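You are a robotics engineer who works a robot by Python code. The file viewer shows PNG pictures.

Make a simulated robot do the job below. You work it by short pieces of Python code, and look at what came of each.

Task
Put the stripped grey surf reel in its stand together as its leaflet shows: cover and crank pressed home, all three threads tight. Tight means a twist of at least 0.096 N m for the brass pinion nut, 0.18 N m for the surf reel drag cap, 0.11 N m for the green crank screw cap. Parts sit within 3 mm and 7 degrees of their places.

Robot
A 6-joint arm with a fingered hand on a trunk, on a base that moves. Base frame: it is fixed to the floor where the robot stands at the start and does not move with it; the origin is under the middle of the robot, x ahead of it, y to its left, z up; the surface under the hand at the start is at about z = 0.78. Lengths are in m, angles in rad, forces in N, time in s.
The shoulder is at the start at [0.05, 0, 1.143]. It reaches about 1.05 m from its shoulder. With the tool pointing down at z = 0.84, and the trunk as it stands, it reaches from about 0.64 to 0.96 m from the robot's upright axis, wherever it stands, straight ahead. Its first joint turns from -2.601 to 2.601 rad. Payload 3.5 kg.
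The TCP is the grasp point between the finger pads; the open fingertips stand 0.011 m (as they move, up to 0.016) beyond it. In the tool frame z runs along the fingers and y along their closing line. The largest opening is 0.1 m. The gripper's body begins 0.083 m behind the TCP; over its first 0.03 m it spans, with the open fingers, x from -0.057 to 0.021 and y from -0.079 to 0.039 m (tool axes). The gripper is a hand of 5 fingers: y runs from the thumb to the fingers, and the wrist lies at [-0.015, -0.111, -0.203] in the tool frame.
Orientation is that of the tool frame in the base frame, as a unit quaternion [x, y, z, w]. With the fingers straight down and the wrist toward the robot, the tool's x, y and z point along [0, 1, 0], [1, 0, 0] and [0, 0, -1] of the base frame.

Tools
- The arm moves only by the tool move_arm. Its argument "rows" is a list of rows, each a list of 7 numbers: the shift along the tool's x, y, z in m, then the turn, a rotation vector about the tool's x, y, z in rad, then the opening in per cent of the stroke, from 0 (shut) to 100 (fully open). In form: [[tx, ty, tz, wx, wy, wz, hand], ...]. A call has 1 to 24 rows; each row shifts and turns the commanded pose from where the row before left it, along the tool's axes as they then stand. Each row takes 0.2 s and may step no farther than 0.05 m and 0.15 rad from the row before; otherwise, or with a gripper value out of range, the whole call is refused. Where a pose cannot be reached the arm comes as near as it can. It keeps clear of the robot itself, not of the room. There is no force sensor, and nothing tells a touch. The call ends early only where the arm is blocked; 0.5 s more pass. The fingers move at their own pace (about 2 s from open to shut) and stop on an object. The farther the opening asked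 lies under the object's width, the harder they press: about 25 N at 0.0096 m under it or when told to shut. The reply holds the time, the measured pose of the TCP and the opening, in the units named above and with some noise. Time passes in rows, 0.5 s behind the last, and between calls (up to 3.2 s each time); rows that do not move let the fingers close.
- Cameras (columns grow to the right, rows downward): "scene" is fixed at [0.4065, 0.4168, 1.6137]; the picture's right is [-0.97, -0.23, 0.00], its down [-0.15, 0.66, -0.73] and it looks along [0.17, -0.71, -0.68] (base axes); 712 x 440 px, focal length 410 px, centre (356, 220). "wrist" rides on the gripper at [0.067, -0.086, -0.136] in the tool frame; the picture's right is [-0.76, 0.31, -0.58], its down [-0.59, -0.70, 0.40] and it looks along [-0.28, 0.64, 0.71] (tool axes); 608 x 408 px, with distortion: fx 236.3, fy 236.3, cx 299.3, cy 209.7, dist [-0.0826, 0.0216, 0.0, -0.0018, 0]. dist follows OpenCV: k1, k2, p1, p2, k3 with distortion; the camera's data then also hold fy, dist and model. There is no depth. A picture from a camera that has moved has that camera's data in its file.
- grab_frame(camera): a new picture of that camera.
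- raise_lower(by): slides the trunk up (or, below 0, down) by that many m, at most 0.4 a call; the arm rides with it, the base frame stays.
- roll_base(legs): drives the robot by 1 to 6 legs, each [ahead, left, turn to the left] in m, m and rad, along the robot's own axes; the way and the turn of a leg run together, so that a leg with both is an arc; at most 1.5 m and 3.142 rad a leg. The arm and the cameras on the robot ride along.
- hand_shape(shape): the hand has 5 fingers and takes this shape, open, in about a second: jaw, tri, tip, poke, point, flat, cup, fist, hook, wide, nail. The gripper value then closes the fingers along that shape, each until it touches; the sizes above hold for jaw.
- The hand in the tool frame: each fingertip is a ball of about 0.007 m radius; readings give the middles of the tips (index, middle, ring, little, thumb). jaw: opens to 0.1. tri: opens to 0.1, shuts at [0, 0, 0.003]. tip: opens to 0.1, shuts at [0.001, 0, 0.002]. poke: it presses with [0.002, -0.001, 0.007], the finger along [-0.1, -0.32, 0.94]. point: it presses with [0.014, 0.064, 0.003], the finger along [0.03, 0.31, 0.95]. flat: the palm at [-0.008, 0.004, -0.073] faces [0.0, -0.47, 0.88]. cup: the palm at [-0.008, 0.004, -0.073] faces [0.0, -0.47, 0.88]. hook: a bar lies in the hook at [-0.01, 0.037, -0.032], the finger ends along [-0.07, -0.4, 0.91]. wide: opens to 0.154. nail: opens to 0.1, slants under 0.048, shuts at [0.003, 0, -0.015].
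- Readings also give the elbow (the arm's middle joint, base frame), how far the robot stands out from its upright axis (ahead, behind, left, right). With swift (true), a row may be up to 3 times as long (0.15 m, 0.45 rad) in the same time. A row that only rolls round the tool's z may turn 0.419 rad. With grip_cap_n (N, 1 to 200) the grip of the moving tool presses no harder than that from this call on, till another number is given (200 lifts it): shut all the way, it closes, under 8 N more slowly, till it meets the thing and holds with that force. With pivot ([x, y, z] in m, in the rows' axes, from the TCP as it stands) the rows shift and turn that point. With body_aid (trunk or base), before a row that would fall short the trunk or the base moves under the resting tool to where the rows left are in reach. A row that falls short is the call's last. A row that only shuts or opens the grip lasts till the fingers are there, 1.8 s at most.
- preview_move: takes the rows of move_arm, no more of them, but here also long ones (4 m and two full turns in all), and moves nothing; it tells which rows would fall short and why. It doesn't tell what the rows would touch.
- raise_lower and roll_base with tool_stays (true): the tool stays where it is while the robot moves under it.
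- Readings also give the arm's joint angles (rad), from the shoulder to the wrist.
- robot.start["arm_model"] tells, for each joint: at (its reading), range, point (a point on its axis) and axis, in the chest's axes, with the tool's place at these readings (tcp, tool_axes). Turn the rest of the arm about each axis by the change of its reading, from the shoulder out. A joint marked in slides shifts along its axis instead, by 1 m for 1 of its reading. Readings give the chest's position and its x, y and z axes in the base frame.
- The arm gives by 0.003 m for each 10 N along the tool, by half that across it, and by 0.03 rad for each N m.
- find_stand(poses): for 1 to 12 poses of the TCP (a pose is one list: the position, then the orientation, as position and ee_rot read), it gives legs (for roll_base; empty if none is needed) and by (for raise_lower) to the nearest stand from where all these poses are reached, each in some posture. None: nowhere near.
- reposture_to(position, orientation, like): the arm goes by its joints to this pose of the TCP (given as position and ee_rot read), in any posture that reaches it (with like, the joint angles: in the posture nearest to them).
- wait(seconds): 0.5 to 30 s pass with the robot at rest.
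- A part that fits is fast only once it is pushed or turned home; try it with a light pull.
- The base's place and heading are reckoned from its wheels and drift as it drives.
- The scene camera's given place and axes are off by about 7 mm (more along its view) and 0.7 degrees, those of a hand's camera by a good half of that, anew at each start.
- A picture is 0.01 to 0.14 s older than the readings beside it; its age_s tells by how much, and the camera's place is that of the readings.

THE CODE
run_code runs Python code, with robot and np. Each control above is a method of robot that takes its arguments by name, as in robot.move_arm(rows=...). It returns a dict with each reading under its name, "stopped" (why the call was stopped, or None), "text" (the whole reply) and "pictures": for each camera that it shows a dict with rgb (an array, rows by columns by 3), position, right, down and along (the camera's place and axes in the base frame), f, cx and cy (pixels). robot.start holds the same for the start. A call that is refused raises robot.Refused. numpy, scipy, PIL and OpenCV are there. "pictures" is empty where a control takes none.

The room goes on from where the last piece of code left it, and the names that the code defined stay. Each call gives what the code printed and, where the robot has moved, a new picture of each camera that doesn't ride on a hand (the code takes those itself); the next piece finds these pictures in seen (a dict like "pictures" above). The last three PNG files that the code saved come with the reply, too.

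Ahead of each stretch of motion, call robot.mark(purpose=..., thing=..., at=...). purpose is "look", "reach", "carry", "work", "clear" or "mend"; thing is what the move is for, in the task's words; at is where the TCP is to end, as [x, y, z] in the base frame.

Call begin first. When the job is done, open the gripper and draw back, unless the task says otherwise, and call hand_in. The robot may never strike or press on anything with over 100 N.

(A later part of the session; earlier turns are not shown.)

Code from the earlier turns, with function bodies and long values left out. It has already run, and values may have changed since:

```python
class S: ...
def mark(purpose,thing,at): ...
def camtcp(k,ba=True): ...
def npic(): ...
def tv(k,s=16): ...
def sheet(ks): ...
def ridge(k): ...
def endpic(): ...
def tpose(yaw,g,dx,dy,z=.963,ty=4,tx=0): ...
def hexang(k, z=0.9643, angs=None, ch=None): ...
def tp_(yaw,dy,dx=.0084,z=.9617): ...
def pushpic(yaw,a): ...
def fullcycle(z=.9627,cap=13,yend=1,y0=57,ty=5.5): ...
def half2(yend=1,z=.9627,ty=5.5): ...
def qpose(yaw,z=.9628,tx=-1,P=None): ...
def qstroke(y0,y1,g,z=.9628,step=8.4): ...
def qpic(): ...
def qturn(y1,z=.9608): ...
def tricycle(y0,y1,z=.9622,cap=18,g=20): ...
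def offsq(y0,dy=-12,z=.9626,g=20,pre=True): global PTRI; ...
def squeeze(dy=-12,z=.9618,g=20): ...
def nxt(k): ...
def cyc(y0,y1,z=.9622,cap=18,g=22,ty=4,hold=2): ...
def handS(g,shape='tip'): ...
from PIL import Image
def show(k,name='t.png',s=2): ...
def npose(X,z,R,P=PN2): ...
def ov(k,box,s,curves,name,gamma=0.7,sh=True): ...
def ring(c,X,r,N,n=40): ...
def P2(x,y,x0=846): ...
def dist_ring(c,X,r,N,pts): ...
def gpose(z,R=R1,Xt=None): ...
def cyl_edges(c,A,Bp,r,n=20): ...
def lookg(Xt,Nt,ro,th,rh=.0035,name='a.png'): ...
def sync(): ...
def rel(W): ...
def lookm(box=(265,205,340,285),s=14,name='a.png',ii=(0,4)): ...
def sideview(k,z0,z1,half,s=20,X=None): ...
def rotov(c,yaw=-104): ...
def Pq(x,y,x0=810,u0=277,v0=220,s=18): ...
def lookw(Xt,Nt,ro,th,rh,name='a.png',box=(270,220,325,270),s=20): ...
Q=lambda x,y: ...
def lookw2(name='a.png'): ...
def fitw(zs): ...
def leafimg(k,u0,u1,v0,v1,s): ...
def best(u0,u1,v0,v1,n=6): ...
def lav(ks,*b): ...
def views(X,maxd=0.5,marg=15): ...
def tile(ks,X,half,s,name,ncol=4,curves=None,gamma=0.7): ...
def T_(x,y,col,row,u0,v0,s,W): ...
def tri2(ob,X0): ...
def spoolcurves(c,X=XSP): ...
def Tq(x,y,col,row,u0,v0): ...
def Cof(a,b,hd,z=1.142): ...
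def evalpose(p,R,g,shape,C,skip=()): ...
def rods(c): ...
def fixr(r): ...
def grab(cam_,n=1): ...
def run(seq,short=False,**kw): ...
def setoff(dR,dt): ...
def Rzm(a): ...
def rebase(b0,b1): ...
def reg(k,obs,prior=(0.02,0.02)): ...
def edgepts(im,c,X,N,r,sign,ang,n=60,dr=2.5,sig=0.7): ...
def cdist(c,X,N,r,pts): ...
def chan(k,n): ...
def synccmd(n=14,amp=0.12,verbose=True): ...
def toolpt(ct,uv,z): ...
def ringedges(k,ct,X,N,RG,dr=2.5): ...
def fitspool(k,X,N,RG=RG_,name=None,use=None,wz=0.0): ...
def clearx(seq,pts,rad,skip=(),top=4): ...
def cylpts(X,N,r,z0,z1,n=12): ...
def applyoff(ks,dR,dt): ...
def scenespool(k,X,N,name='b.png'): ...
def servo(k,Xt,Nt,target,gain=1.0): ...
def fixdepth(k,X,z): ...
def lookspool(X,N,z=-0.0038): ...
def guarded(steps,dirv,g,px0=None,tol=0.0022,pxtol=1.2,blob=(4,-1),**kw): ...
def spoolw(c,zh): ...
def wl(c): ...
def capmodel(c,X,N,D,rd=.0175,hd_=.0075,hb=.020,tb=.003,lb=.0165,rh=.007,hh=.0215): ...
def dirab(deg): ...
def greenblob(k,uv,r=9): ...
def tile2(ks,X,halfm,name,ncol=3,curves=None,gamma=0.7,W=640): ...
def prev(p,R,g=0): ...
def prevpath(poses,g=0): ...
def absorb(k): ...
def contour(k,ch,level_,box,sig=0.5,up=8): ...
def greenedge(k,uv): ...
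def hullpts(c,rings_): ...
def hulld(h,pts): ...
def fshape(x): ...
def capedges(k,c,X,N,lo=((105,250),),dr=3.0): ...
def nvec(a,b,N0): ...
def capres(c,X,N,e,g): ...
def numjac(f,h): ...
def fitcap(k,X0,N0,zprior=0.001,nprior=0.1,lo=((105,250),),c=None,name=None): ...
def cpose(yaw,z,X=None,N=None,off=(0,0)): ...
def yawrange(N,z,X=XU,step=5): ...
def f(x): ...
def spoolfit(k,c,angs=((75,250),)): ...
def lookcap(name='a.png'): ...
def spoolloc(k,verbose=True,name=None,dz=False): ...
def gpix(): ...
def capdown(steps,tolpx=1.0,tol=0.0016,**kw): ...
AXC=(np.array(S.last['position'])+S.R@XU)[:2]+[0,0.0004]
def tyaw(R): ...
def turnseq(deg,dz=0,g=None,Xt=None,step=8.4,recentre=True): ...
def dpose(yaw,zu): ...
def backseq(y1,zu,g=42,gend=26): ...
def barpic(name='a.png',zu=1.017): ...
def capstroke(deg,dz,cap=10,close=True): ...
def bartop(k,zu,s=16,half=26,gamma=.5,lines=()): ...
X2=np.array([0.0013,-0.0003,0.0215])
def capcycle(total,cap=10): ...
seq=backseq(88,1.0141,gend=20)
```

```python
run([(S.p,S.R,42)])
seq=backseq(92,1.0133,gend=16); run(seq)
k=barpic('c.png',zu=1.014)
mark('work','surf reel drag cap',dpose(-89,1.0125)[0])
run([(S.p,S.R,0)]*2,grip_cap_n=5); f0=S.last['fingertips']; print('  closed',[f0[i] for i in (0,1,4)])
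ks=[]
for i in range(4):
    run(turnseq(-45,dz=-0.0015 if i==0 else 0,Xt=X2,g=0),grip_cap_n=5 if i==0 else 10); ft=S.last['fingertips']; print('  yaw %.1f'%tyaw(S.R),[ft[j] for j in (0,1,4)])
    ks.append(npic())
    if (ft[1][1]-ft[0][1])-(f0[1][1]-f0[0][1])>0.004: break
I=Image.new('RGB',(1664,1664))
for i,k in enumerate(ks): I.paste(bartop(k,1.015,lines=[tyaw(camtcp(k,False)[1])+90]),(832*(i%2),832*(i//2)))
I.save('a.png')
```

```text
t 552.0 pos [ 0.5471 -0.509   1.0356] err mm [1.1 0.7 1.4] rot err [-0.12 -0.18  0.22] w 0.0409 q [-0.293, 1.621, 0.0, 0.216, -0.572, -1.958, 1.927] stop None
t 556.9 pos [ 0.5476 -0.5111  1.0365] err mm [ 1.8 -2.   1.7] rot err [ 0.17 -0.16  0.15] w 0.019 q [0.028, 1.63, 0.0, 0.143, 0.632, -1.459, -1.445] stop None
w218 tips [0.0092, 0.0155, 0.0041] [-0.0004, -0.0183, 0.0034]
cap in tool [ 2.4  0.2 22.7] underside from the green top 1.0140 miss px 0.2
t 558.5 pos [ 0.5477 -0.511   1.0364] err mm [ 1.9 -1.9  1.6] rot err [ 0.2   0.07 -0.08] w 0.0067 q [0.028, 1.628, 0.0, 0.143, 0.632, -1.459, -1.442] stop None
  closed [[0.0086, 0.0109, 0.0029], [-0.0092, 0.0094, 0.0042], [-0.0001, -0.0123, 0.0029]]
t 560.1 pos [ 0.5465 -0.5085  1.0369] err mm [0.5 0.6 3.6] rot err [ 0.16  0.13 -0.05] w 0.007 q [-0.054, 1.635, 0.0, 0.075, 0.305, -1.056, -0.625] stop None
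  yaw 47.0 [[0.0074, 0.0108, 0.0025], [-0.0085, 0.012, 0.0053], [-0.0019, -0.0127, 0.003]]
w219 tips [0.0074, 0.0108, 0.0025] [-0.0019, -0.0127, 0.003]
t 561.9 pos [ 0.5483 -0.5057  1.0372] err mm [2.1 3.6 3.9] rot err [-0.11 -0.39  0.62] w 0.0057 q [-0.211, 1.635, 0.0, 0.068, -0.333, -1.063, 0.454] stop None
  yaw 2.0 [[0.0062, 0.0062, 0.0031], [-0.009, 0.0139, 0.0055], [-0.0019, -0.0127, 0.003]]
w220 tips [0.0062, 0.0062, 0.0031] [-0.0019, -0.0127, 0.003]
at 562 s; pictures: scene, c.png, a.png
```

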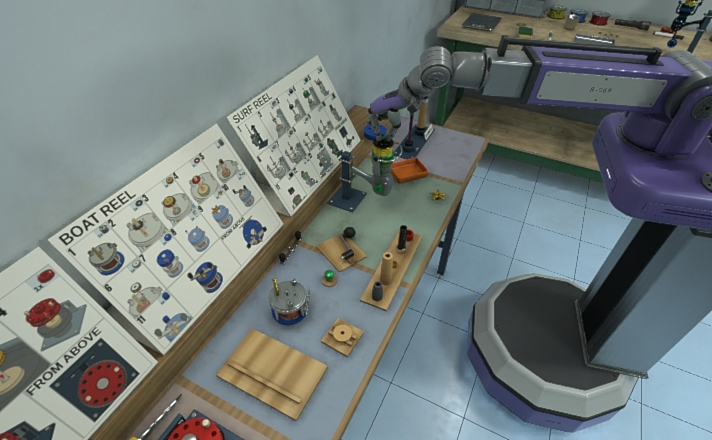

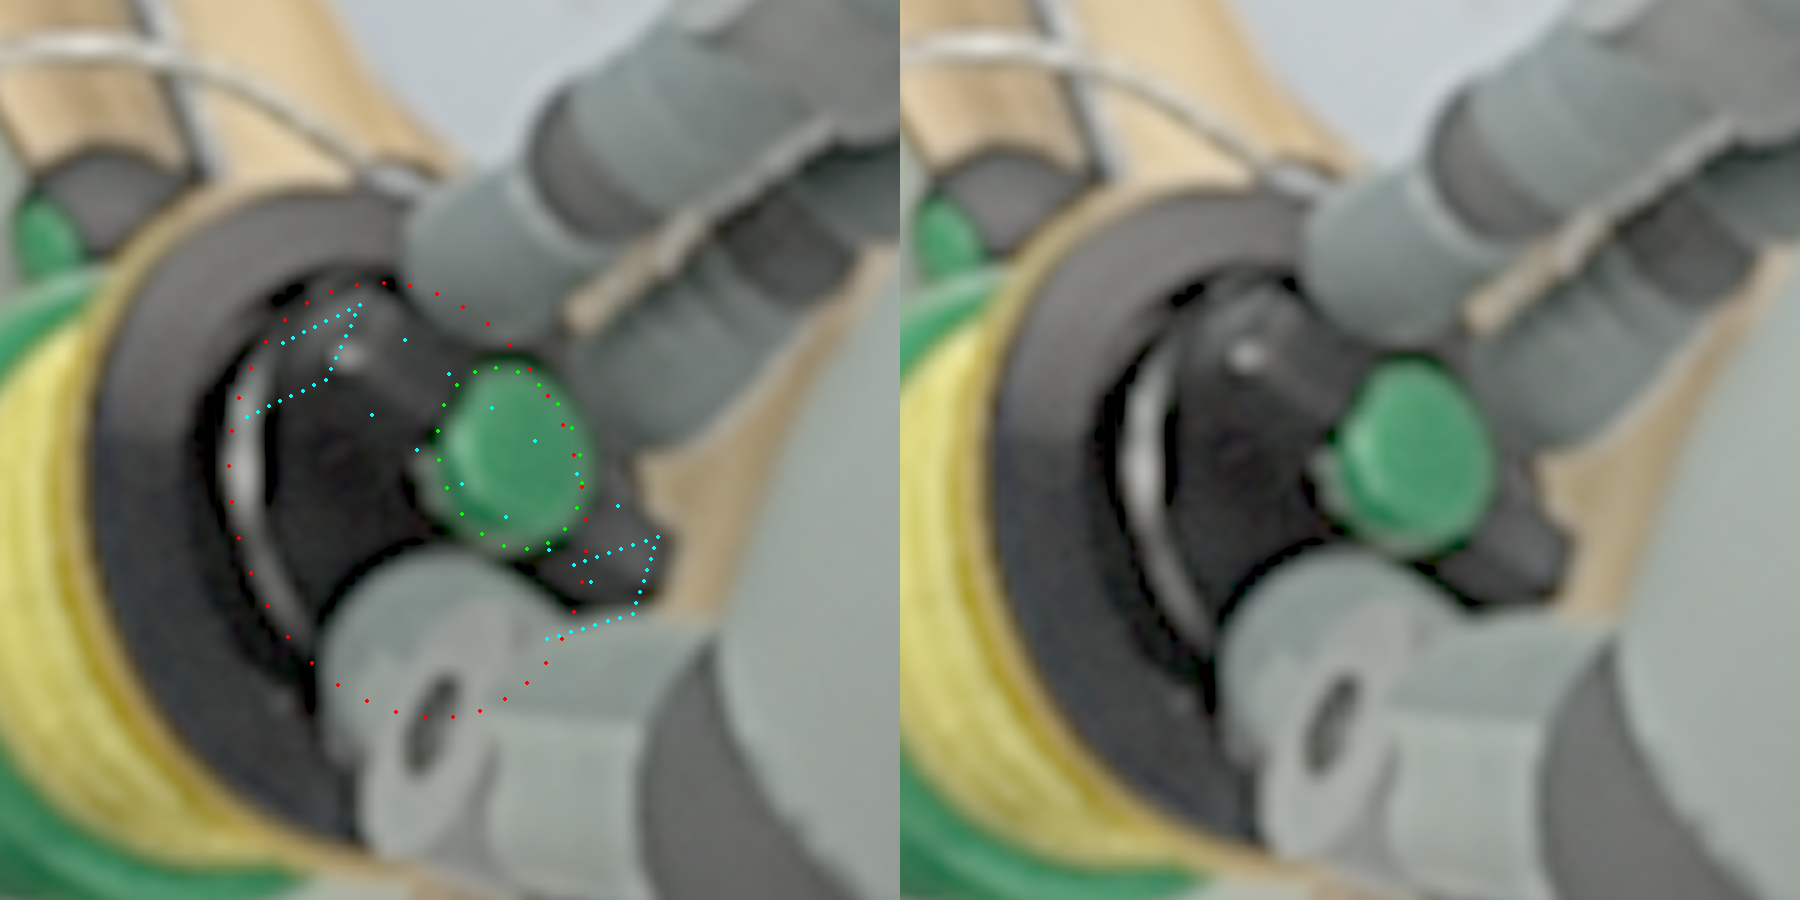

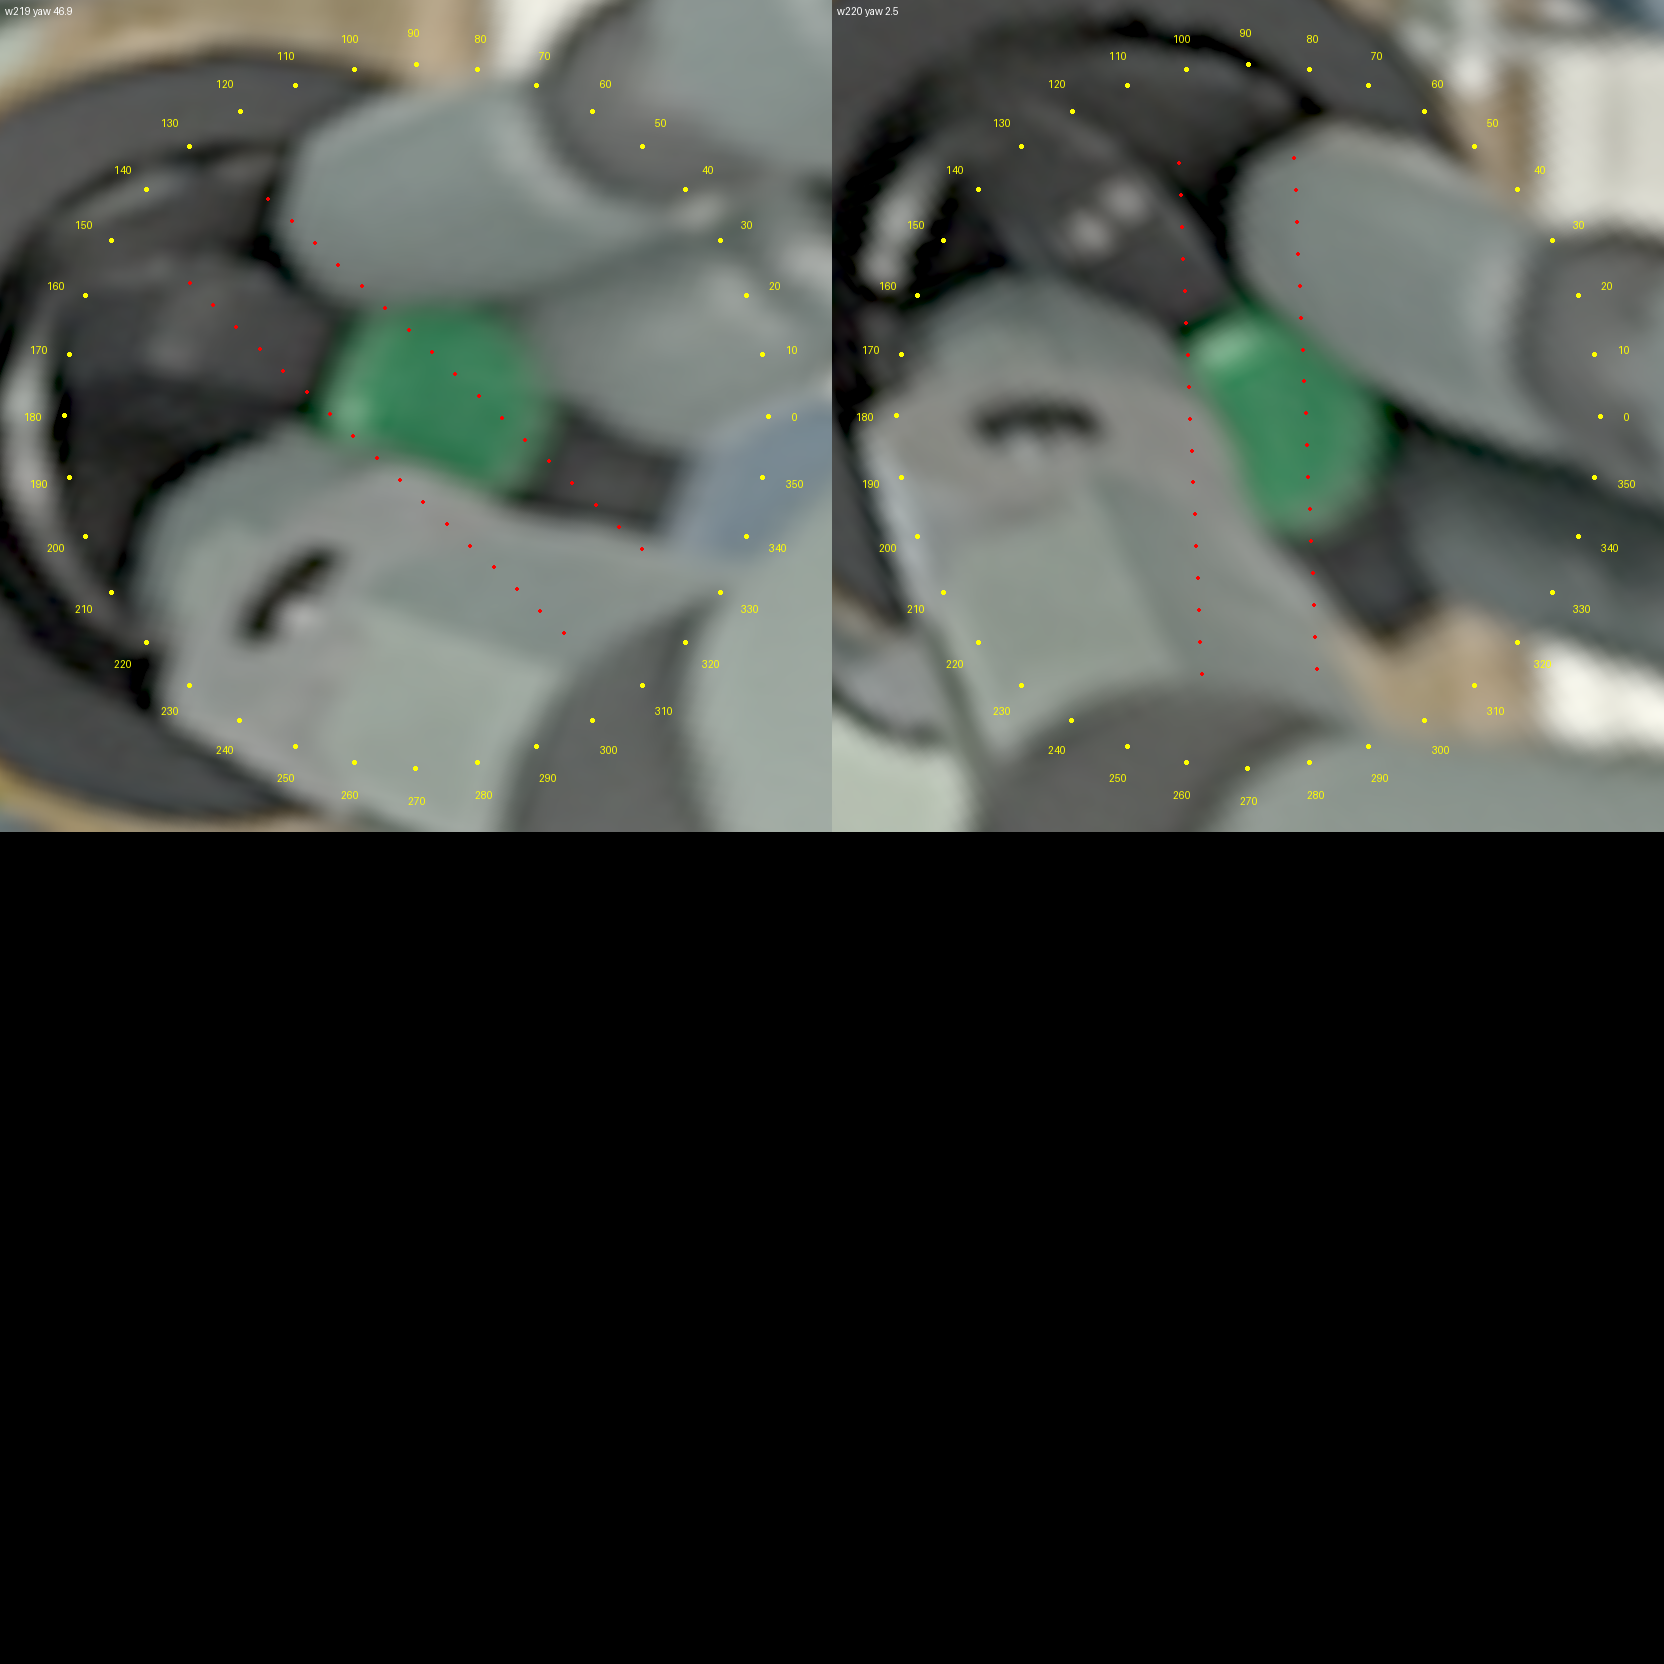

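```python
run([(S.p,S.R,18)])
seq=turnseq(34,dz=0.0,Xt=X2,g=18); run(seq)
k=barpic('b.png',zu=1.014)
bartop(k,1.015,lines=[124]).save('a.png'); print(S.last['fingertips'])
```

```text
t 563.5 pos [ 0.5488 -0.5084  1.0349] err mm [2.6 0.9 1.6] rot err [-0.18 -0.31  0.13] w 0.0187 q [-0.209, 1.634, 0.0, 0.068, -0.339, -1.066, 0.463] stop None
t 564.9 pos [ 0.5465 -0.5097  1.0372] err mm [ 0.4 -0.6  3.9] rot err [-0.05  0.03  0.09] w 0.0177 q [-0.091, 1.635, 0.0, 0.066, 0.152, -1.005, -0.368] stop None
w221 tips [0.0078, 0.0163, 0.0047] [0.0011, -0.0171, 0.0023]
cap in tool [ 1.2 -1.1 21.7] underside from the green top 1.0137 miss px 0.3
[[0.0078, 0.0163, 0.0047], [-0.0085, 0.0161, 0.004], [-0.0234, -0.017, -0.0419], [-0.0329, -0.0158, -0.0497], [0.0011, -0.0171, 0.0023]]
at 565 s; pictures: scene, b.png, a.png
```

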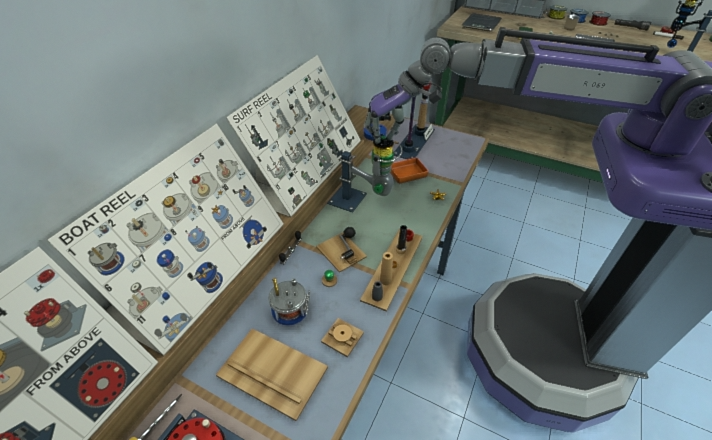

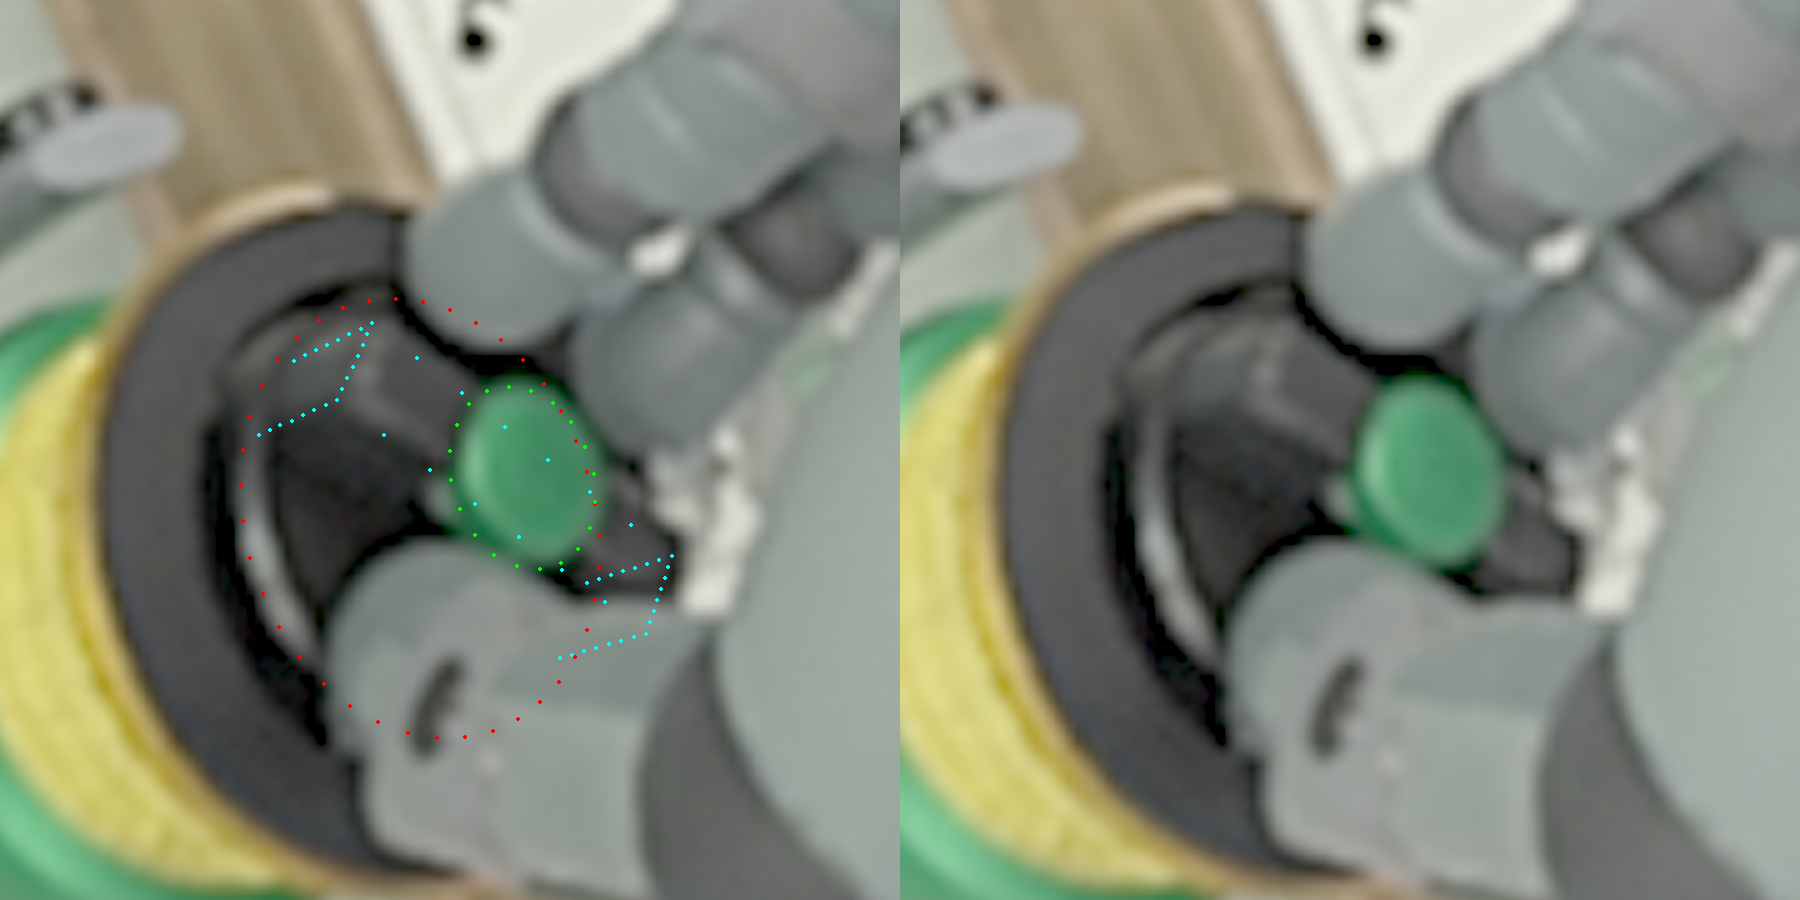

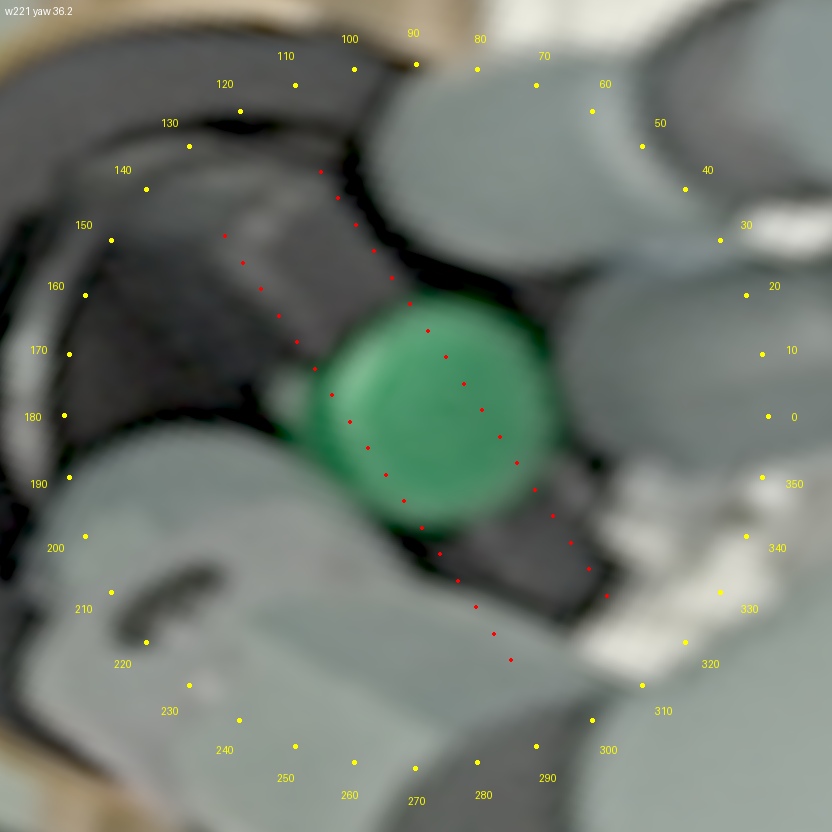

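```python
p,R=synccmd(n=24)
print(S.last['text'])
```

```text
n 24 rms mm 0.1 dp mm [ 0.9 -0.1  1.7] dR deg [ 0.   -0.    0.04]
clock: 564.9
position: [0.5402, -0.5085, 1.0372]
ee_rot: [0.558, 0.829, -0.02, 0.029]
grip_width: 0.0177
shape: tri
fingertips: [[0.0078, 0.0163, 0.0047], [-0.0085, 0.0161, 0.004], [-0.0234, -0.017, -0.0419], [-0.0329, -0.0158, -0.0497], [0.0011, -0.0171, 0.0023]]
joint angles: [-0.091, 1.635, 0.0, 0.066, 0.152, -1.005, -0.368]
elbow: [0.3369, -0.5591, 1.2354]
joints allow a turn about the tool's z of: [2.269, -1.047]
trunk travel left (down, up): [-0.7, 0.01]
robot x, y, heading: [-0.1558, -0.5982, -0.01]
stands out: [0.749, 0.342, 0.314, 0.312]
chest position: [-0.1539, -0.5931, 1.2049]
chest axes: [[0.9999, -0.0103, -0.0008], [0.0103, 0.9999, -0.0007], [0.0008, 0.0007, 1.0]]
at 565 s; pictures: scene
```

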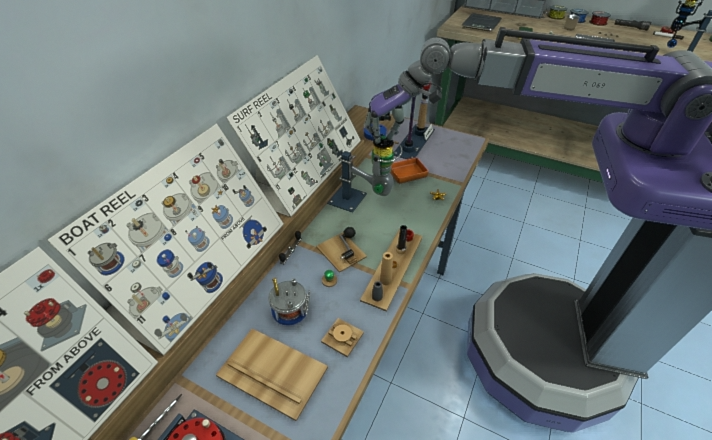

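```python
S.p,S.R=p,R
run([(S.p+[-0.0008,0,-0.003],S.R,15)])
print(S.last['fingertips'])
k=barpic('b.png',zu=1.014)
```

```text
t 565.6 pos [ 0.5465 -0.5086  1.0343] err mm [0.3 0.6 2.2] rot err [ 0.08  0.21 -0.21] w 0.0175 q [-0.091, 1.632, 0.0, 0.065, 0.152, -1.0, -0.365] stop None
[[0.0076, 0.0128, 0.0032], [-0.0091, 0.0177, 0.0038], [-0.023, -0.0165, -0.0415], [-0.0329, -0.0158, -0.0497], [0.0, -0.0154, 0.0028]]
w222 tips [0.0076, 0.0128, 0.0032] [0.0, -0.0154, 0.0028]
cap in tool [ 0.6 -0.3 19.4] underside from the green top 1.0132 miss px 0.1
at 566 s; pictures: scene, b.png
```

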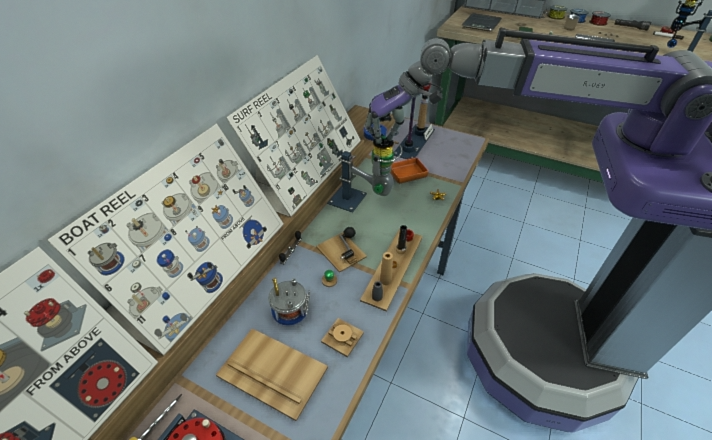

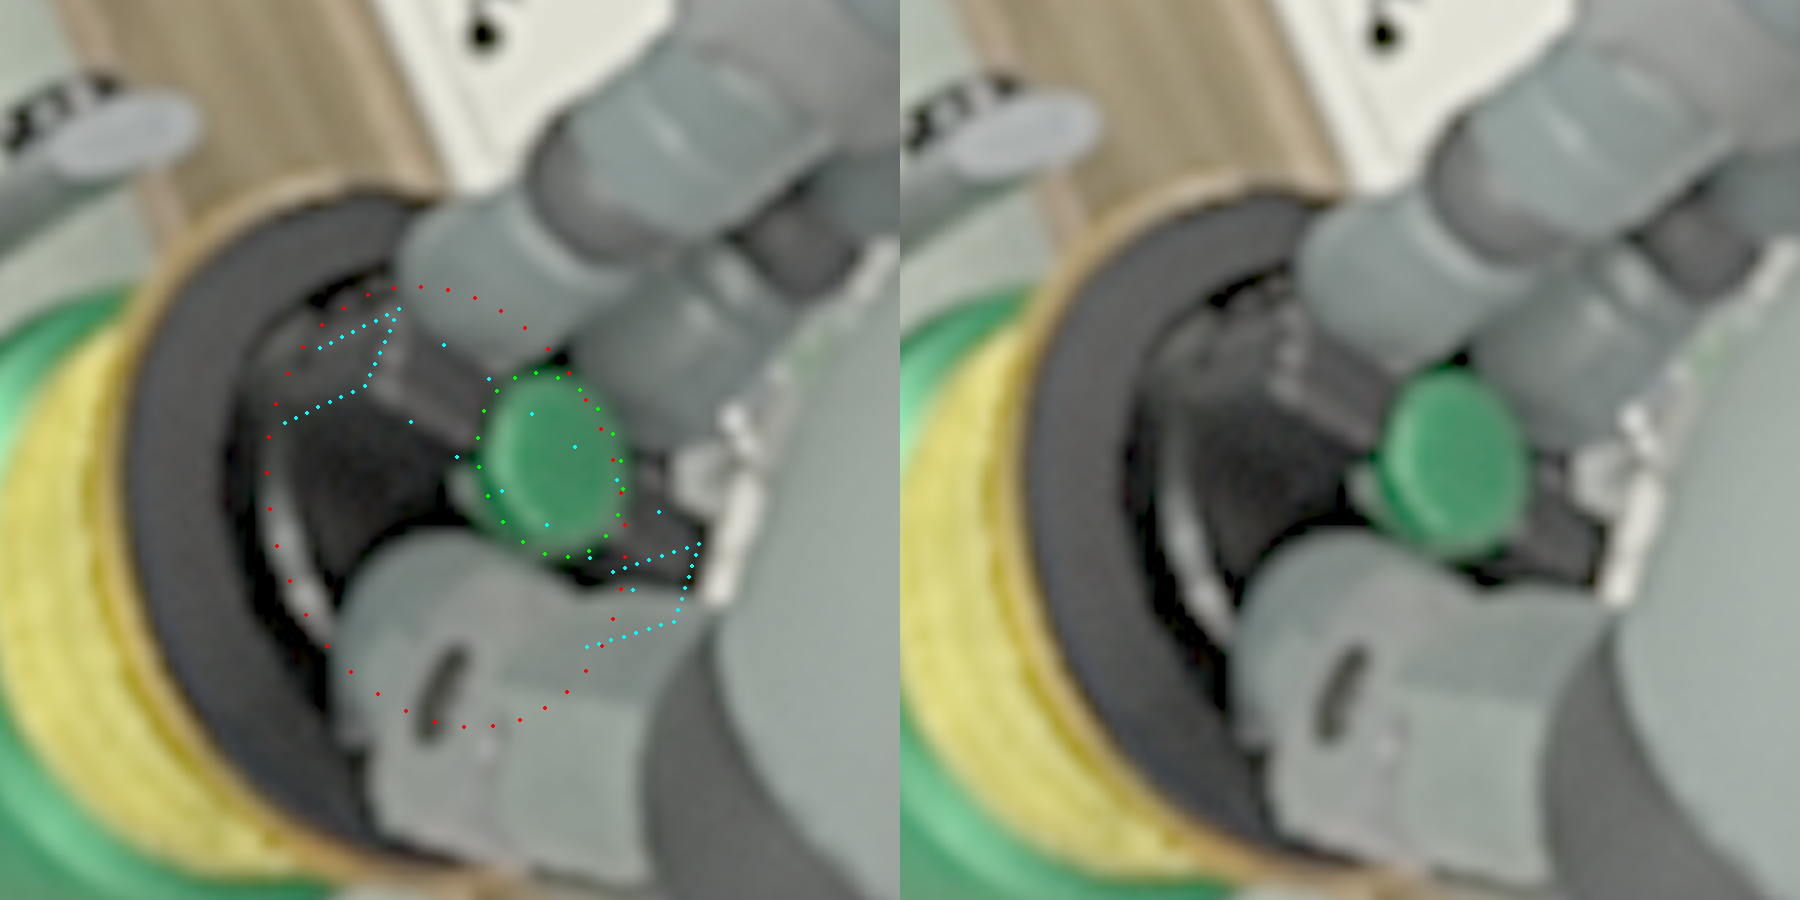

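```python
X3=S.R.T@(np.r_[AXC,S.p[2]-0.02]-S.p); print(X3)
mark('work','surf reel drag cap',S.p)
run([(S.p,S.R,0)]*3,grip_cap_n=200); f0=S.last['fingertips']; print('  closed',[f0[i] for i in (0,1,4)])
ks=[npic()]
for i in range(3):
    run(turnseq(-15,Xt=X3,g=0,step=5)); ft=S.last['fingertips']; print('  yaw %.1f'%tyaw(S.R),[ft[j] for j in (0,1,4)])
    ks.append(npic())
    if (ft[1][1]-ft[0][1])>0.007: break
I=Image.new('RGB',(1664,1664))
for i,k in enumerate(ks): I.paste(bartop(k,1.0145,lines=[tyaw(camtcp(k,False)[1])+90]),(832*(i%2),832*(i//2)))
I.save('a.png')
```

```text
[ 0.0013 -0.0003  0.02  ]
t 566.8 pos [ 0.5464 -0.5084  1.0342] err mm [0.2 0.8 2.1] rot err [ 0.08  0.21 -0.21] w 0.0149 q [-0.093, 1.632, 0.0, 0.065, 0.15, -1.0, -0.363] stop None
  closed [[0.0081, 0.0126, 0.0024], [-0.0094, 0.0163, 0.0048], [0.0, -0.0154, 0.0028]]
w223 tips [0.0081, 0.0126, 0.0024] [0.0, -0.0154, 0.0028]
t 567.9 pos [ 0.5458 -0.5085  1.0348] err mm [-0.4  0.8  2.7] rot err [ 0.26  0.1  -0.17] w 0.009 q [-0.143, 1.632, 0.0, 0.061, -0.072, -0.986, 0.007] stop None
  yaw 21.0 [[0.0095, 0.0114, 0.0037], [-0.0078, 0.0165, 0.0038], [-0.0038, -0.0159, 0.0025]]
w224 tips [0.0095, 0.0114, 0.0037] [-0.0038, -0.0159, 0.0025]
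t 568.9 pos [ 0.5472 -0.5052  1.0345] err mm [1.  4.2 2.4] rot err [ 0.23 -0.6   0.49] w 0.0064 q [-0.197, 1.63, 0.0, 0.063, -0.281, -1.028, 0.367] stop None
  yaw 6.0 [[0.0105, 0.0087, 0.0026], [-0.0078, 0.0165, 0.0038], [-0.0087, -0.0157, 0.0016]]
w225 tips [0.0105, 0.0087, 0.0026] [-0.0087, -0.0157, 0.0016]
at 569 s; pictures: scene, a.png
```

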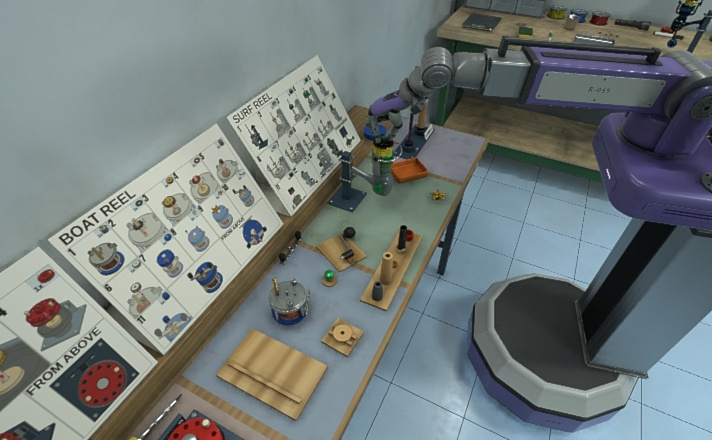

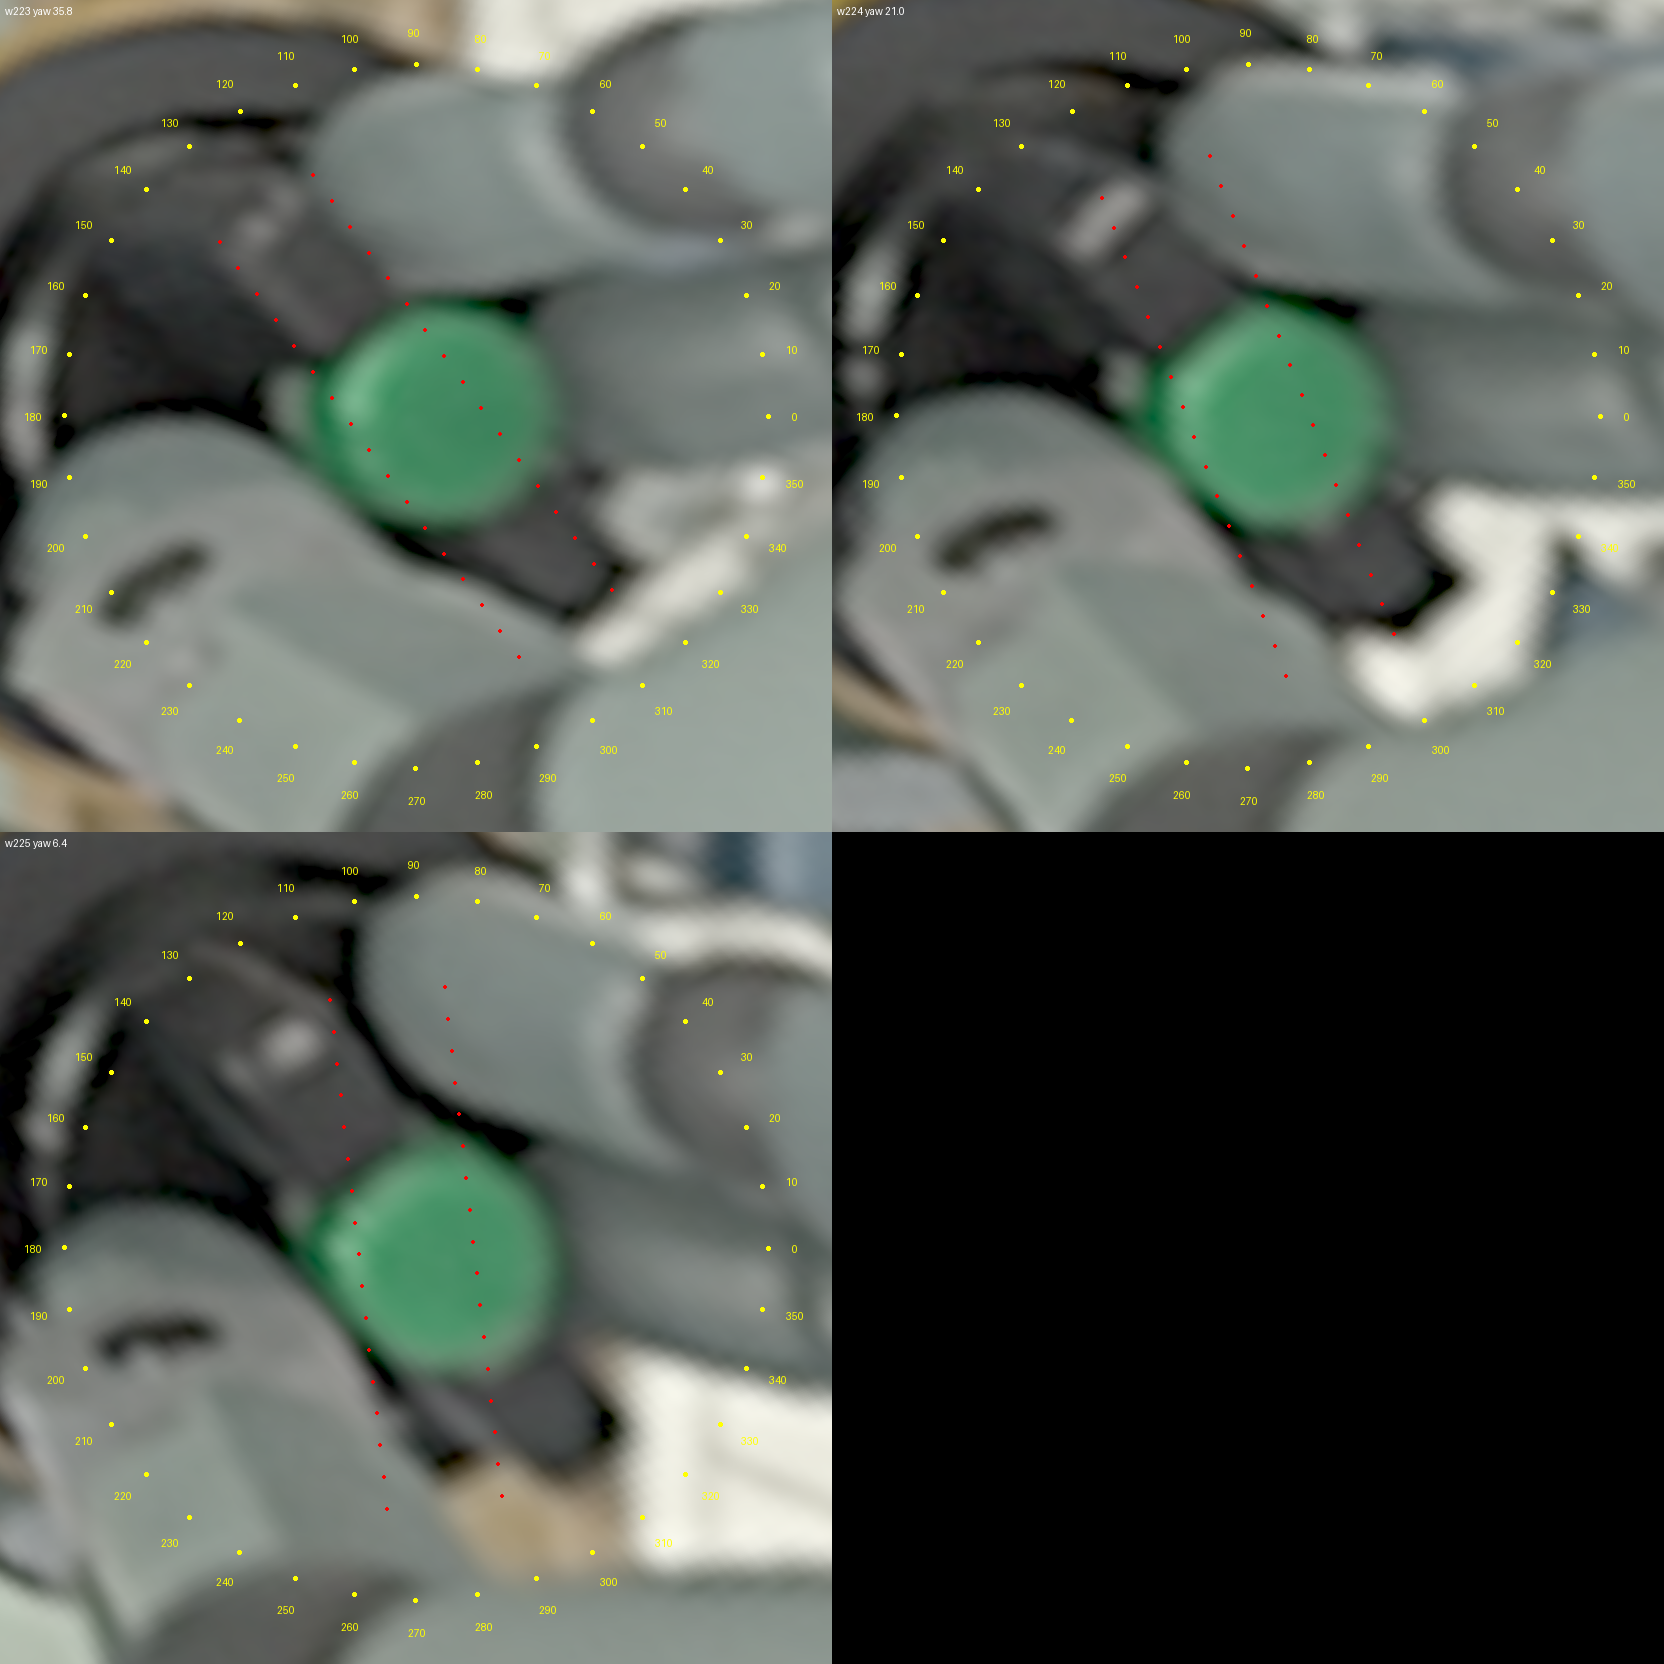

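```python
run([(S.p+[0,0,0.0012],S.R,S.g),(S.p+[0,0,0.0012],S.R,30)])
X3=np.array([-0.0040,0.0,0.02]); 
pn=np.r_[AXC,0]-S.R@X3; pn[2]=S.p[2]
run([(pn,S.R,27)])
k=barpic('b.png',zu=1.0132); print(S.last['fingertips'])
bartop(k,1.0145,lines=[125]).save('a.png')
```

```text
t 570.4 pos [ 0.5459 -0.5096  1.0334] err mm [-0.3 -0.2  0.1] rot err [ 0.03  0.13 -0.02] w 0.0318 q [-0.195, 1.632, 0.0, 0.065, -0.284, -1.044, 0.37] stop None
t 571.1 pos [ 0.5475 -0.504   1.0334] err mm [0.9 0.1 0.1] rot err [ 0.03  0.12 -0.18] w 0.0257 q [-0.206, 1.632, 0.0, 0.066, -0.291, -1.047, 0.38] stop None
w226 tips [0.0092, 0.0204, 0.0043] [-0.0002, -0.0193, 0.0023]
cap in tool [-4.5  0.5 20.5] underside from the green top 1.0137 miss px 0.5
[[0.0092, 0.0204, 0.0043], [-0.009, 0.0203, 0.0032], [-0.0233, -0.0179, -0.0419], [-0.0333, -0.0161, -0.0491], [-0.0002, -0.0193, 0.0023]]
at 571 s; pictures: scene, b.png, a.png
```

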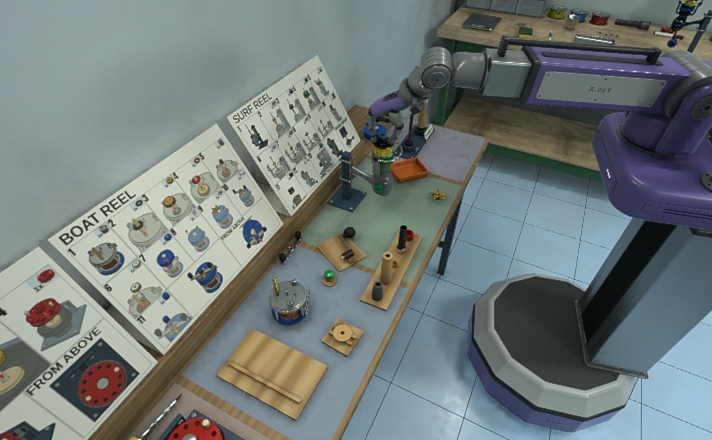

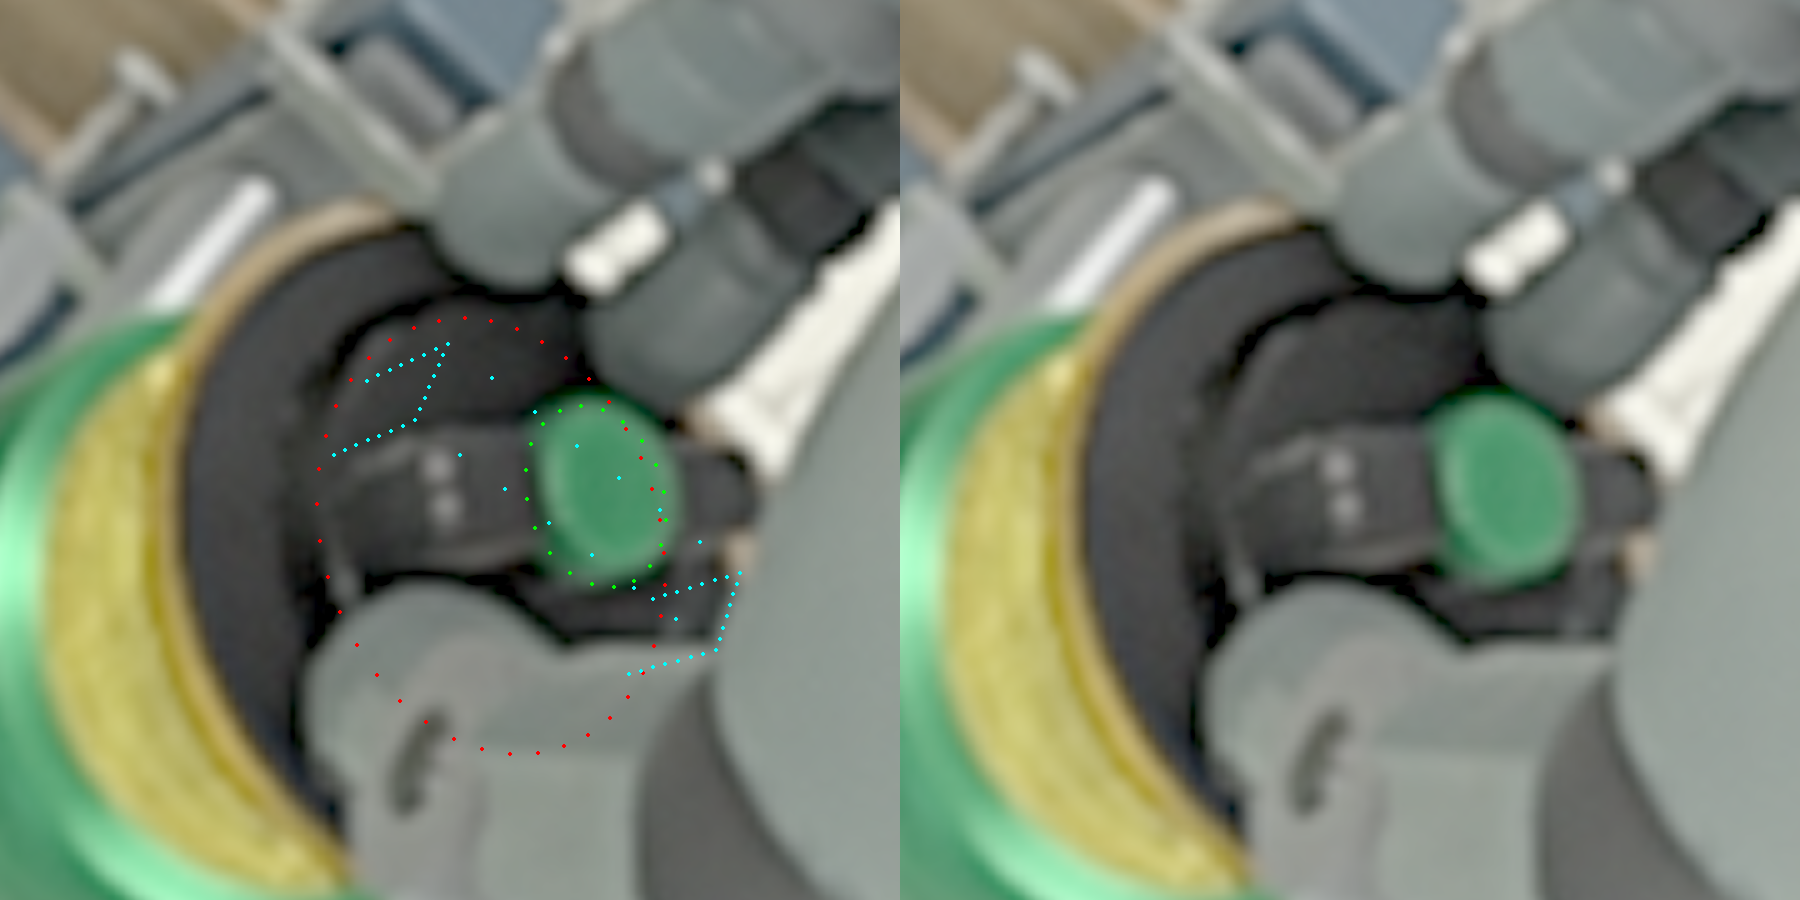

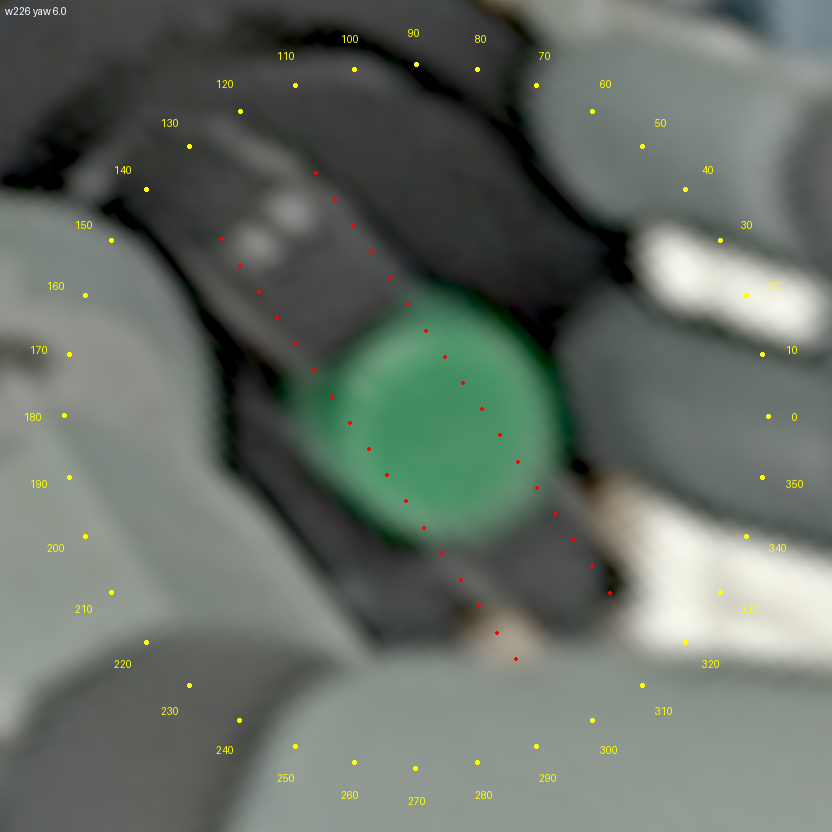

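```python
pn=S.p+[0,0,0.001]
run([(pn,S.R,24)]+[(pn,S.R,0)]*4,grip_cap_n=200); f0=S.last['fingertips']; print('  closed',[f0[i] for i in (0,1,4)])
ks=[npic()]
run(turnseq(-10,dz=-0.001,Xt=X3,g=0,step=5)+[]); ft=S.last['fingertips']; print('  yaw %.1f'%tyaw(S.R),[ft[j] for j in (0,1,4)])
ks.append(barpic('b.png',zu=1.0132))
I=Image.new('RGB',(1664,832))
for i,k in enumerate(ks): I.paste(bartop(k,1.0145,lines=[125]),(832*(i%2),832*(i//2)))
I.save('a.png')
```

```text
t 573.1 pos [ 0.5471 -0.5035  1.0339] err mm [ 0.5  0.6 -0.4] rot err [ 0.03  0.13 -0.02] w 0.0109 q [-0.206, 1.634, 0.0, 0.066, -0.291, -1.047, 0.38] stop None
  closed [[0.0081, 0.0027, 0.0012], [-0.01, 0.0172, 0.0043], [-0.0002, -0.015, 0.0017]]
w227 tips [0.0081, 0.0027, 0.0012] [-0.0002, -0.015, 0.0017]
t 574.0 pos [ 0.5471 -0.5019  1.0349] err mm [-0.4  2.4  1.6] rot err [-0.02 -0.03  0.6 ] w 0.0022 q [-0.237, 1.632, 0.0, 0.075, -0.401, -1.114, 0.592] stop None
  yaw -4.0 [[0.0084, -0.0009, -0.0012], [-0.0091, 0.0178, 0.0049], [-0.004, -0.014, 0.0013]]
w228 tips [0.0084, -0.0009, -0.0012] [-0.004, -0.014, 0.0013]
cap in tool [-6.7  1.7 21.9] underside from the green top 1.0145 miss px 0.7
at 574 s; pictures: scene, b.png, a.png
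```

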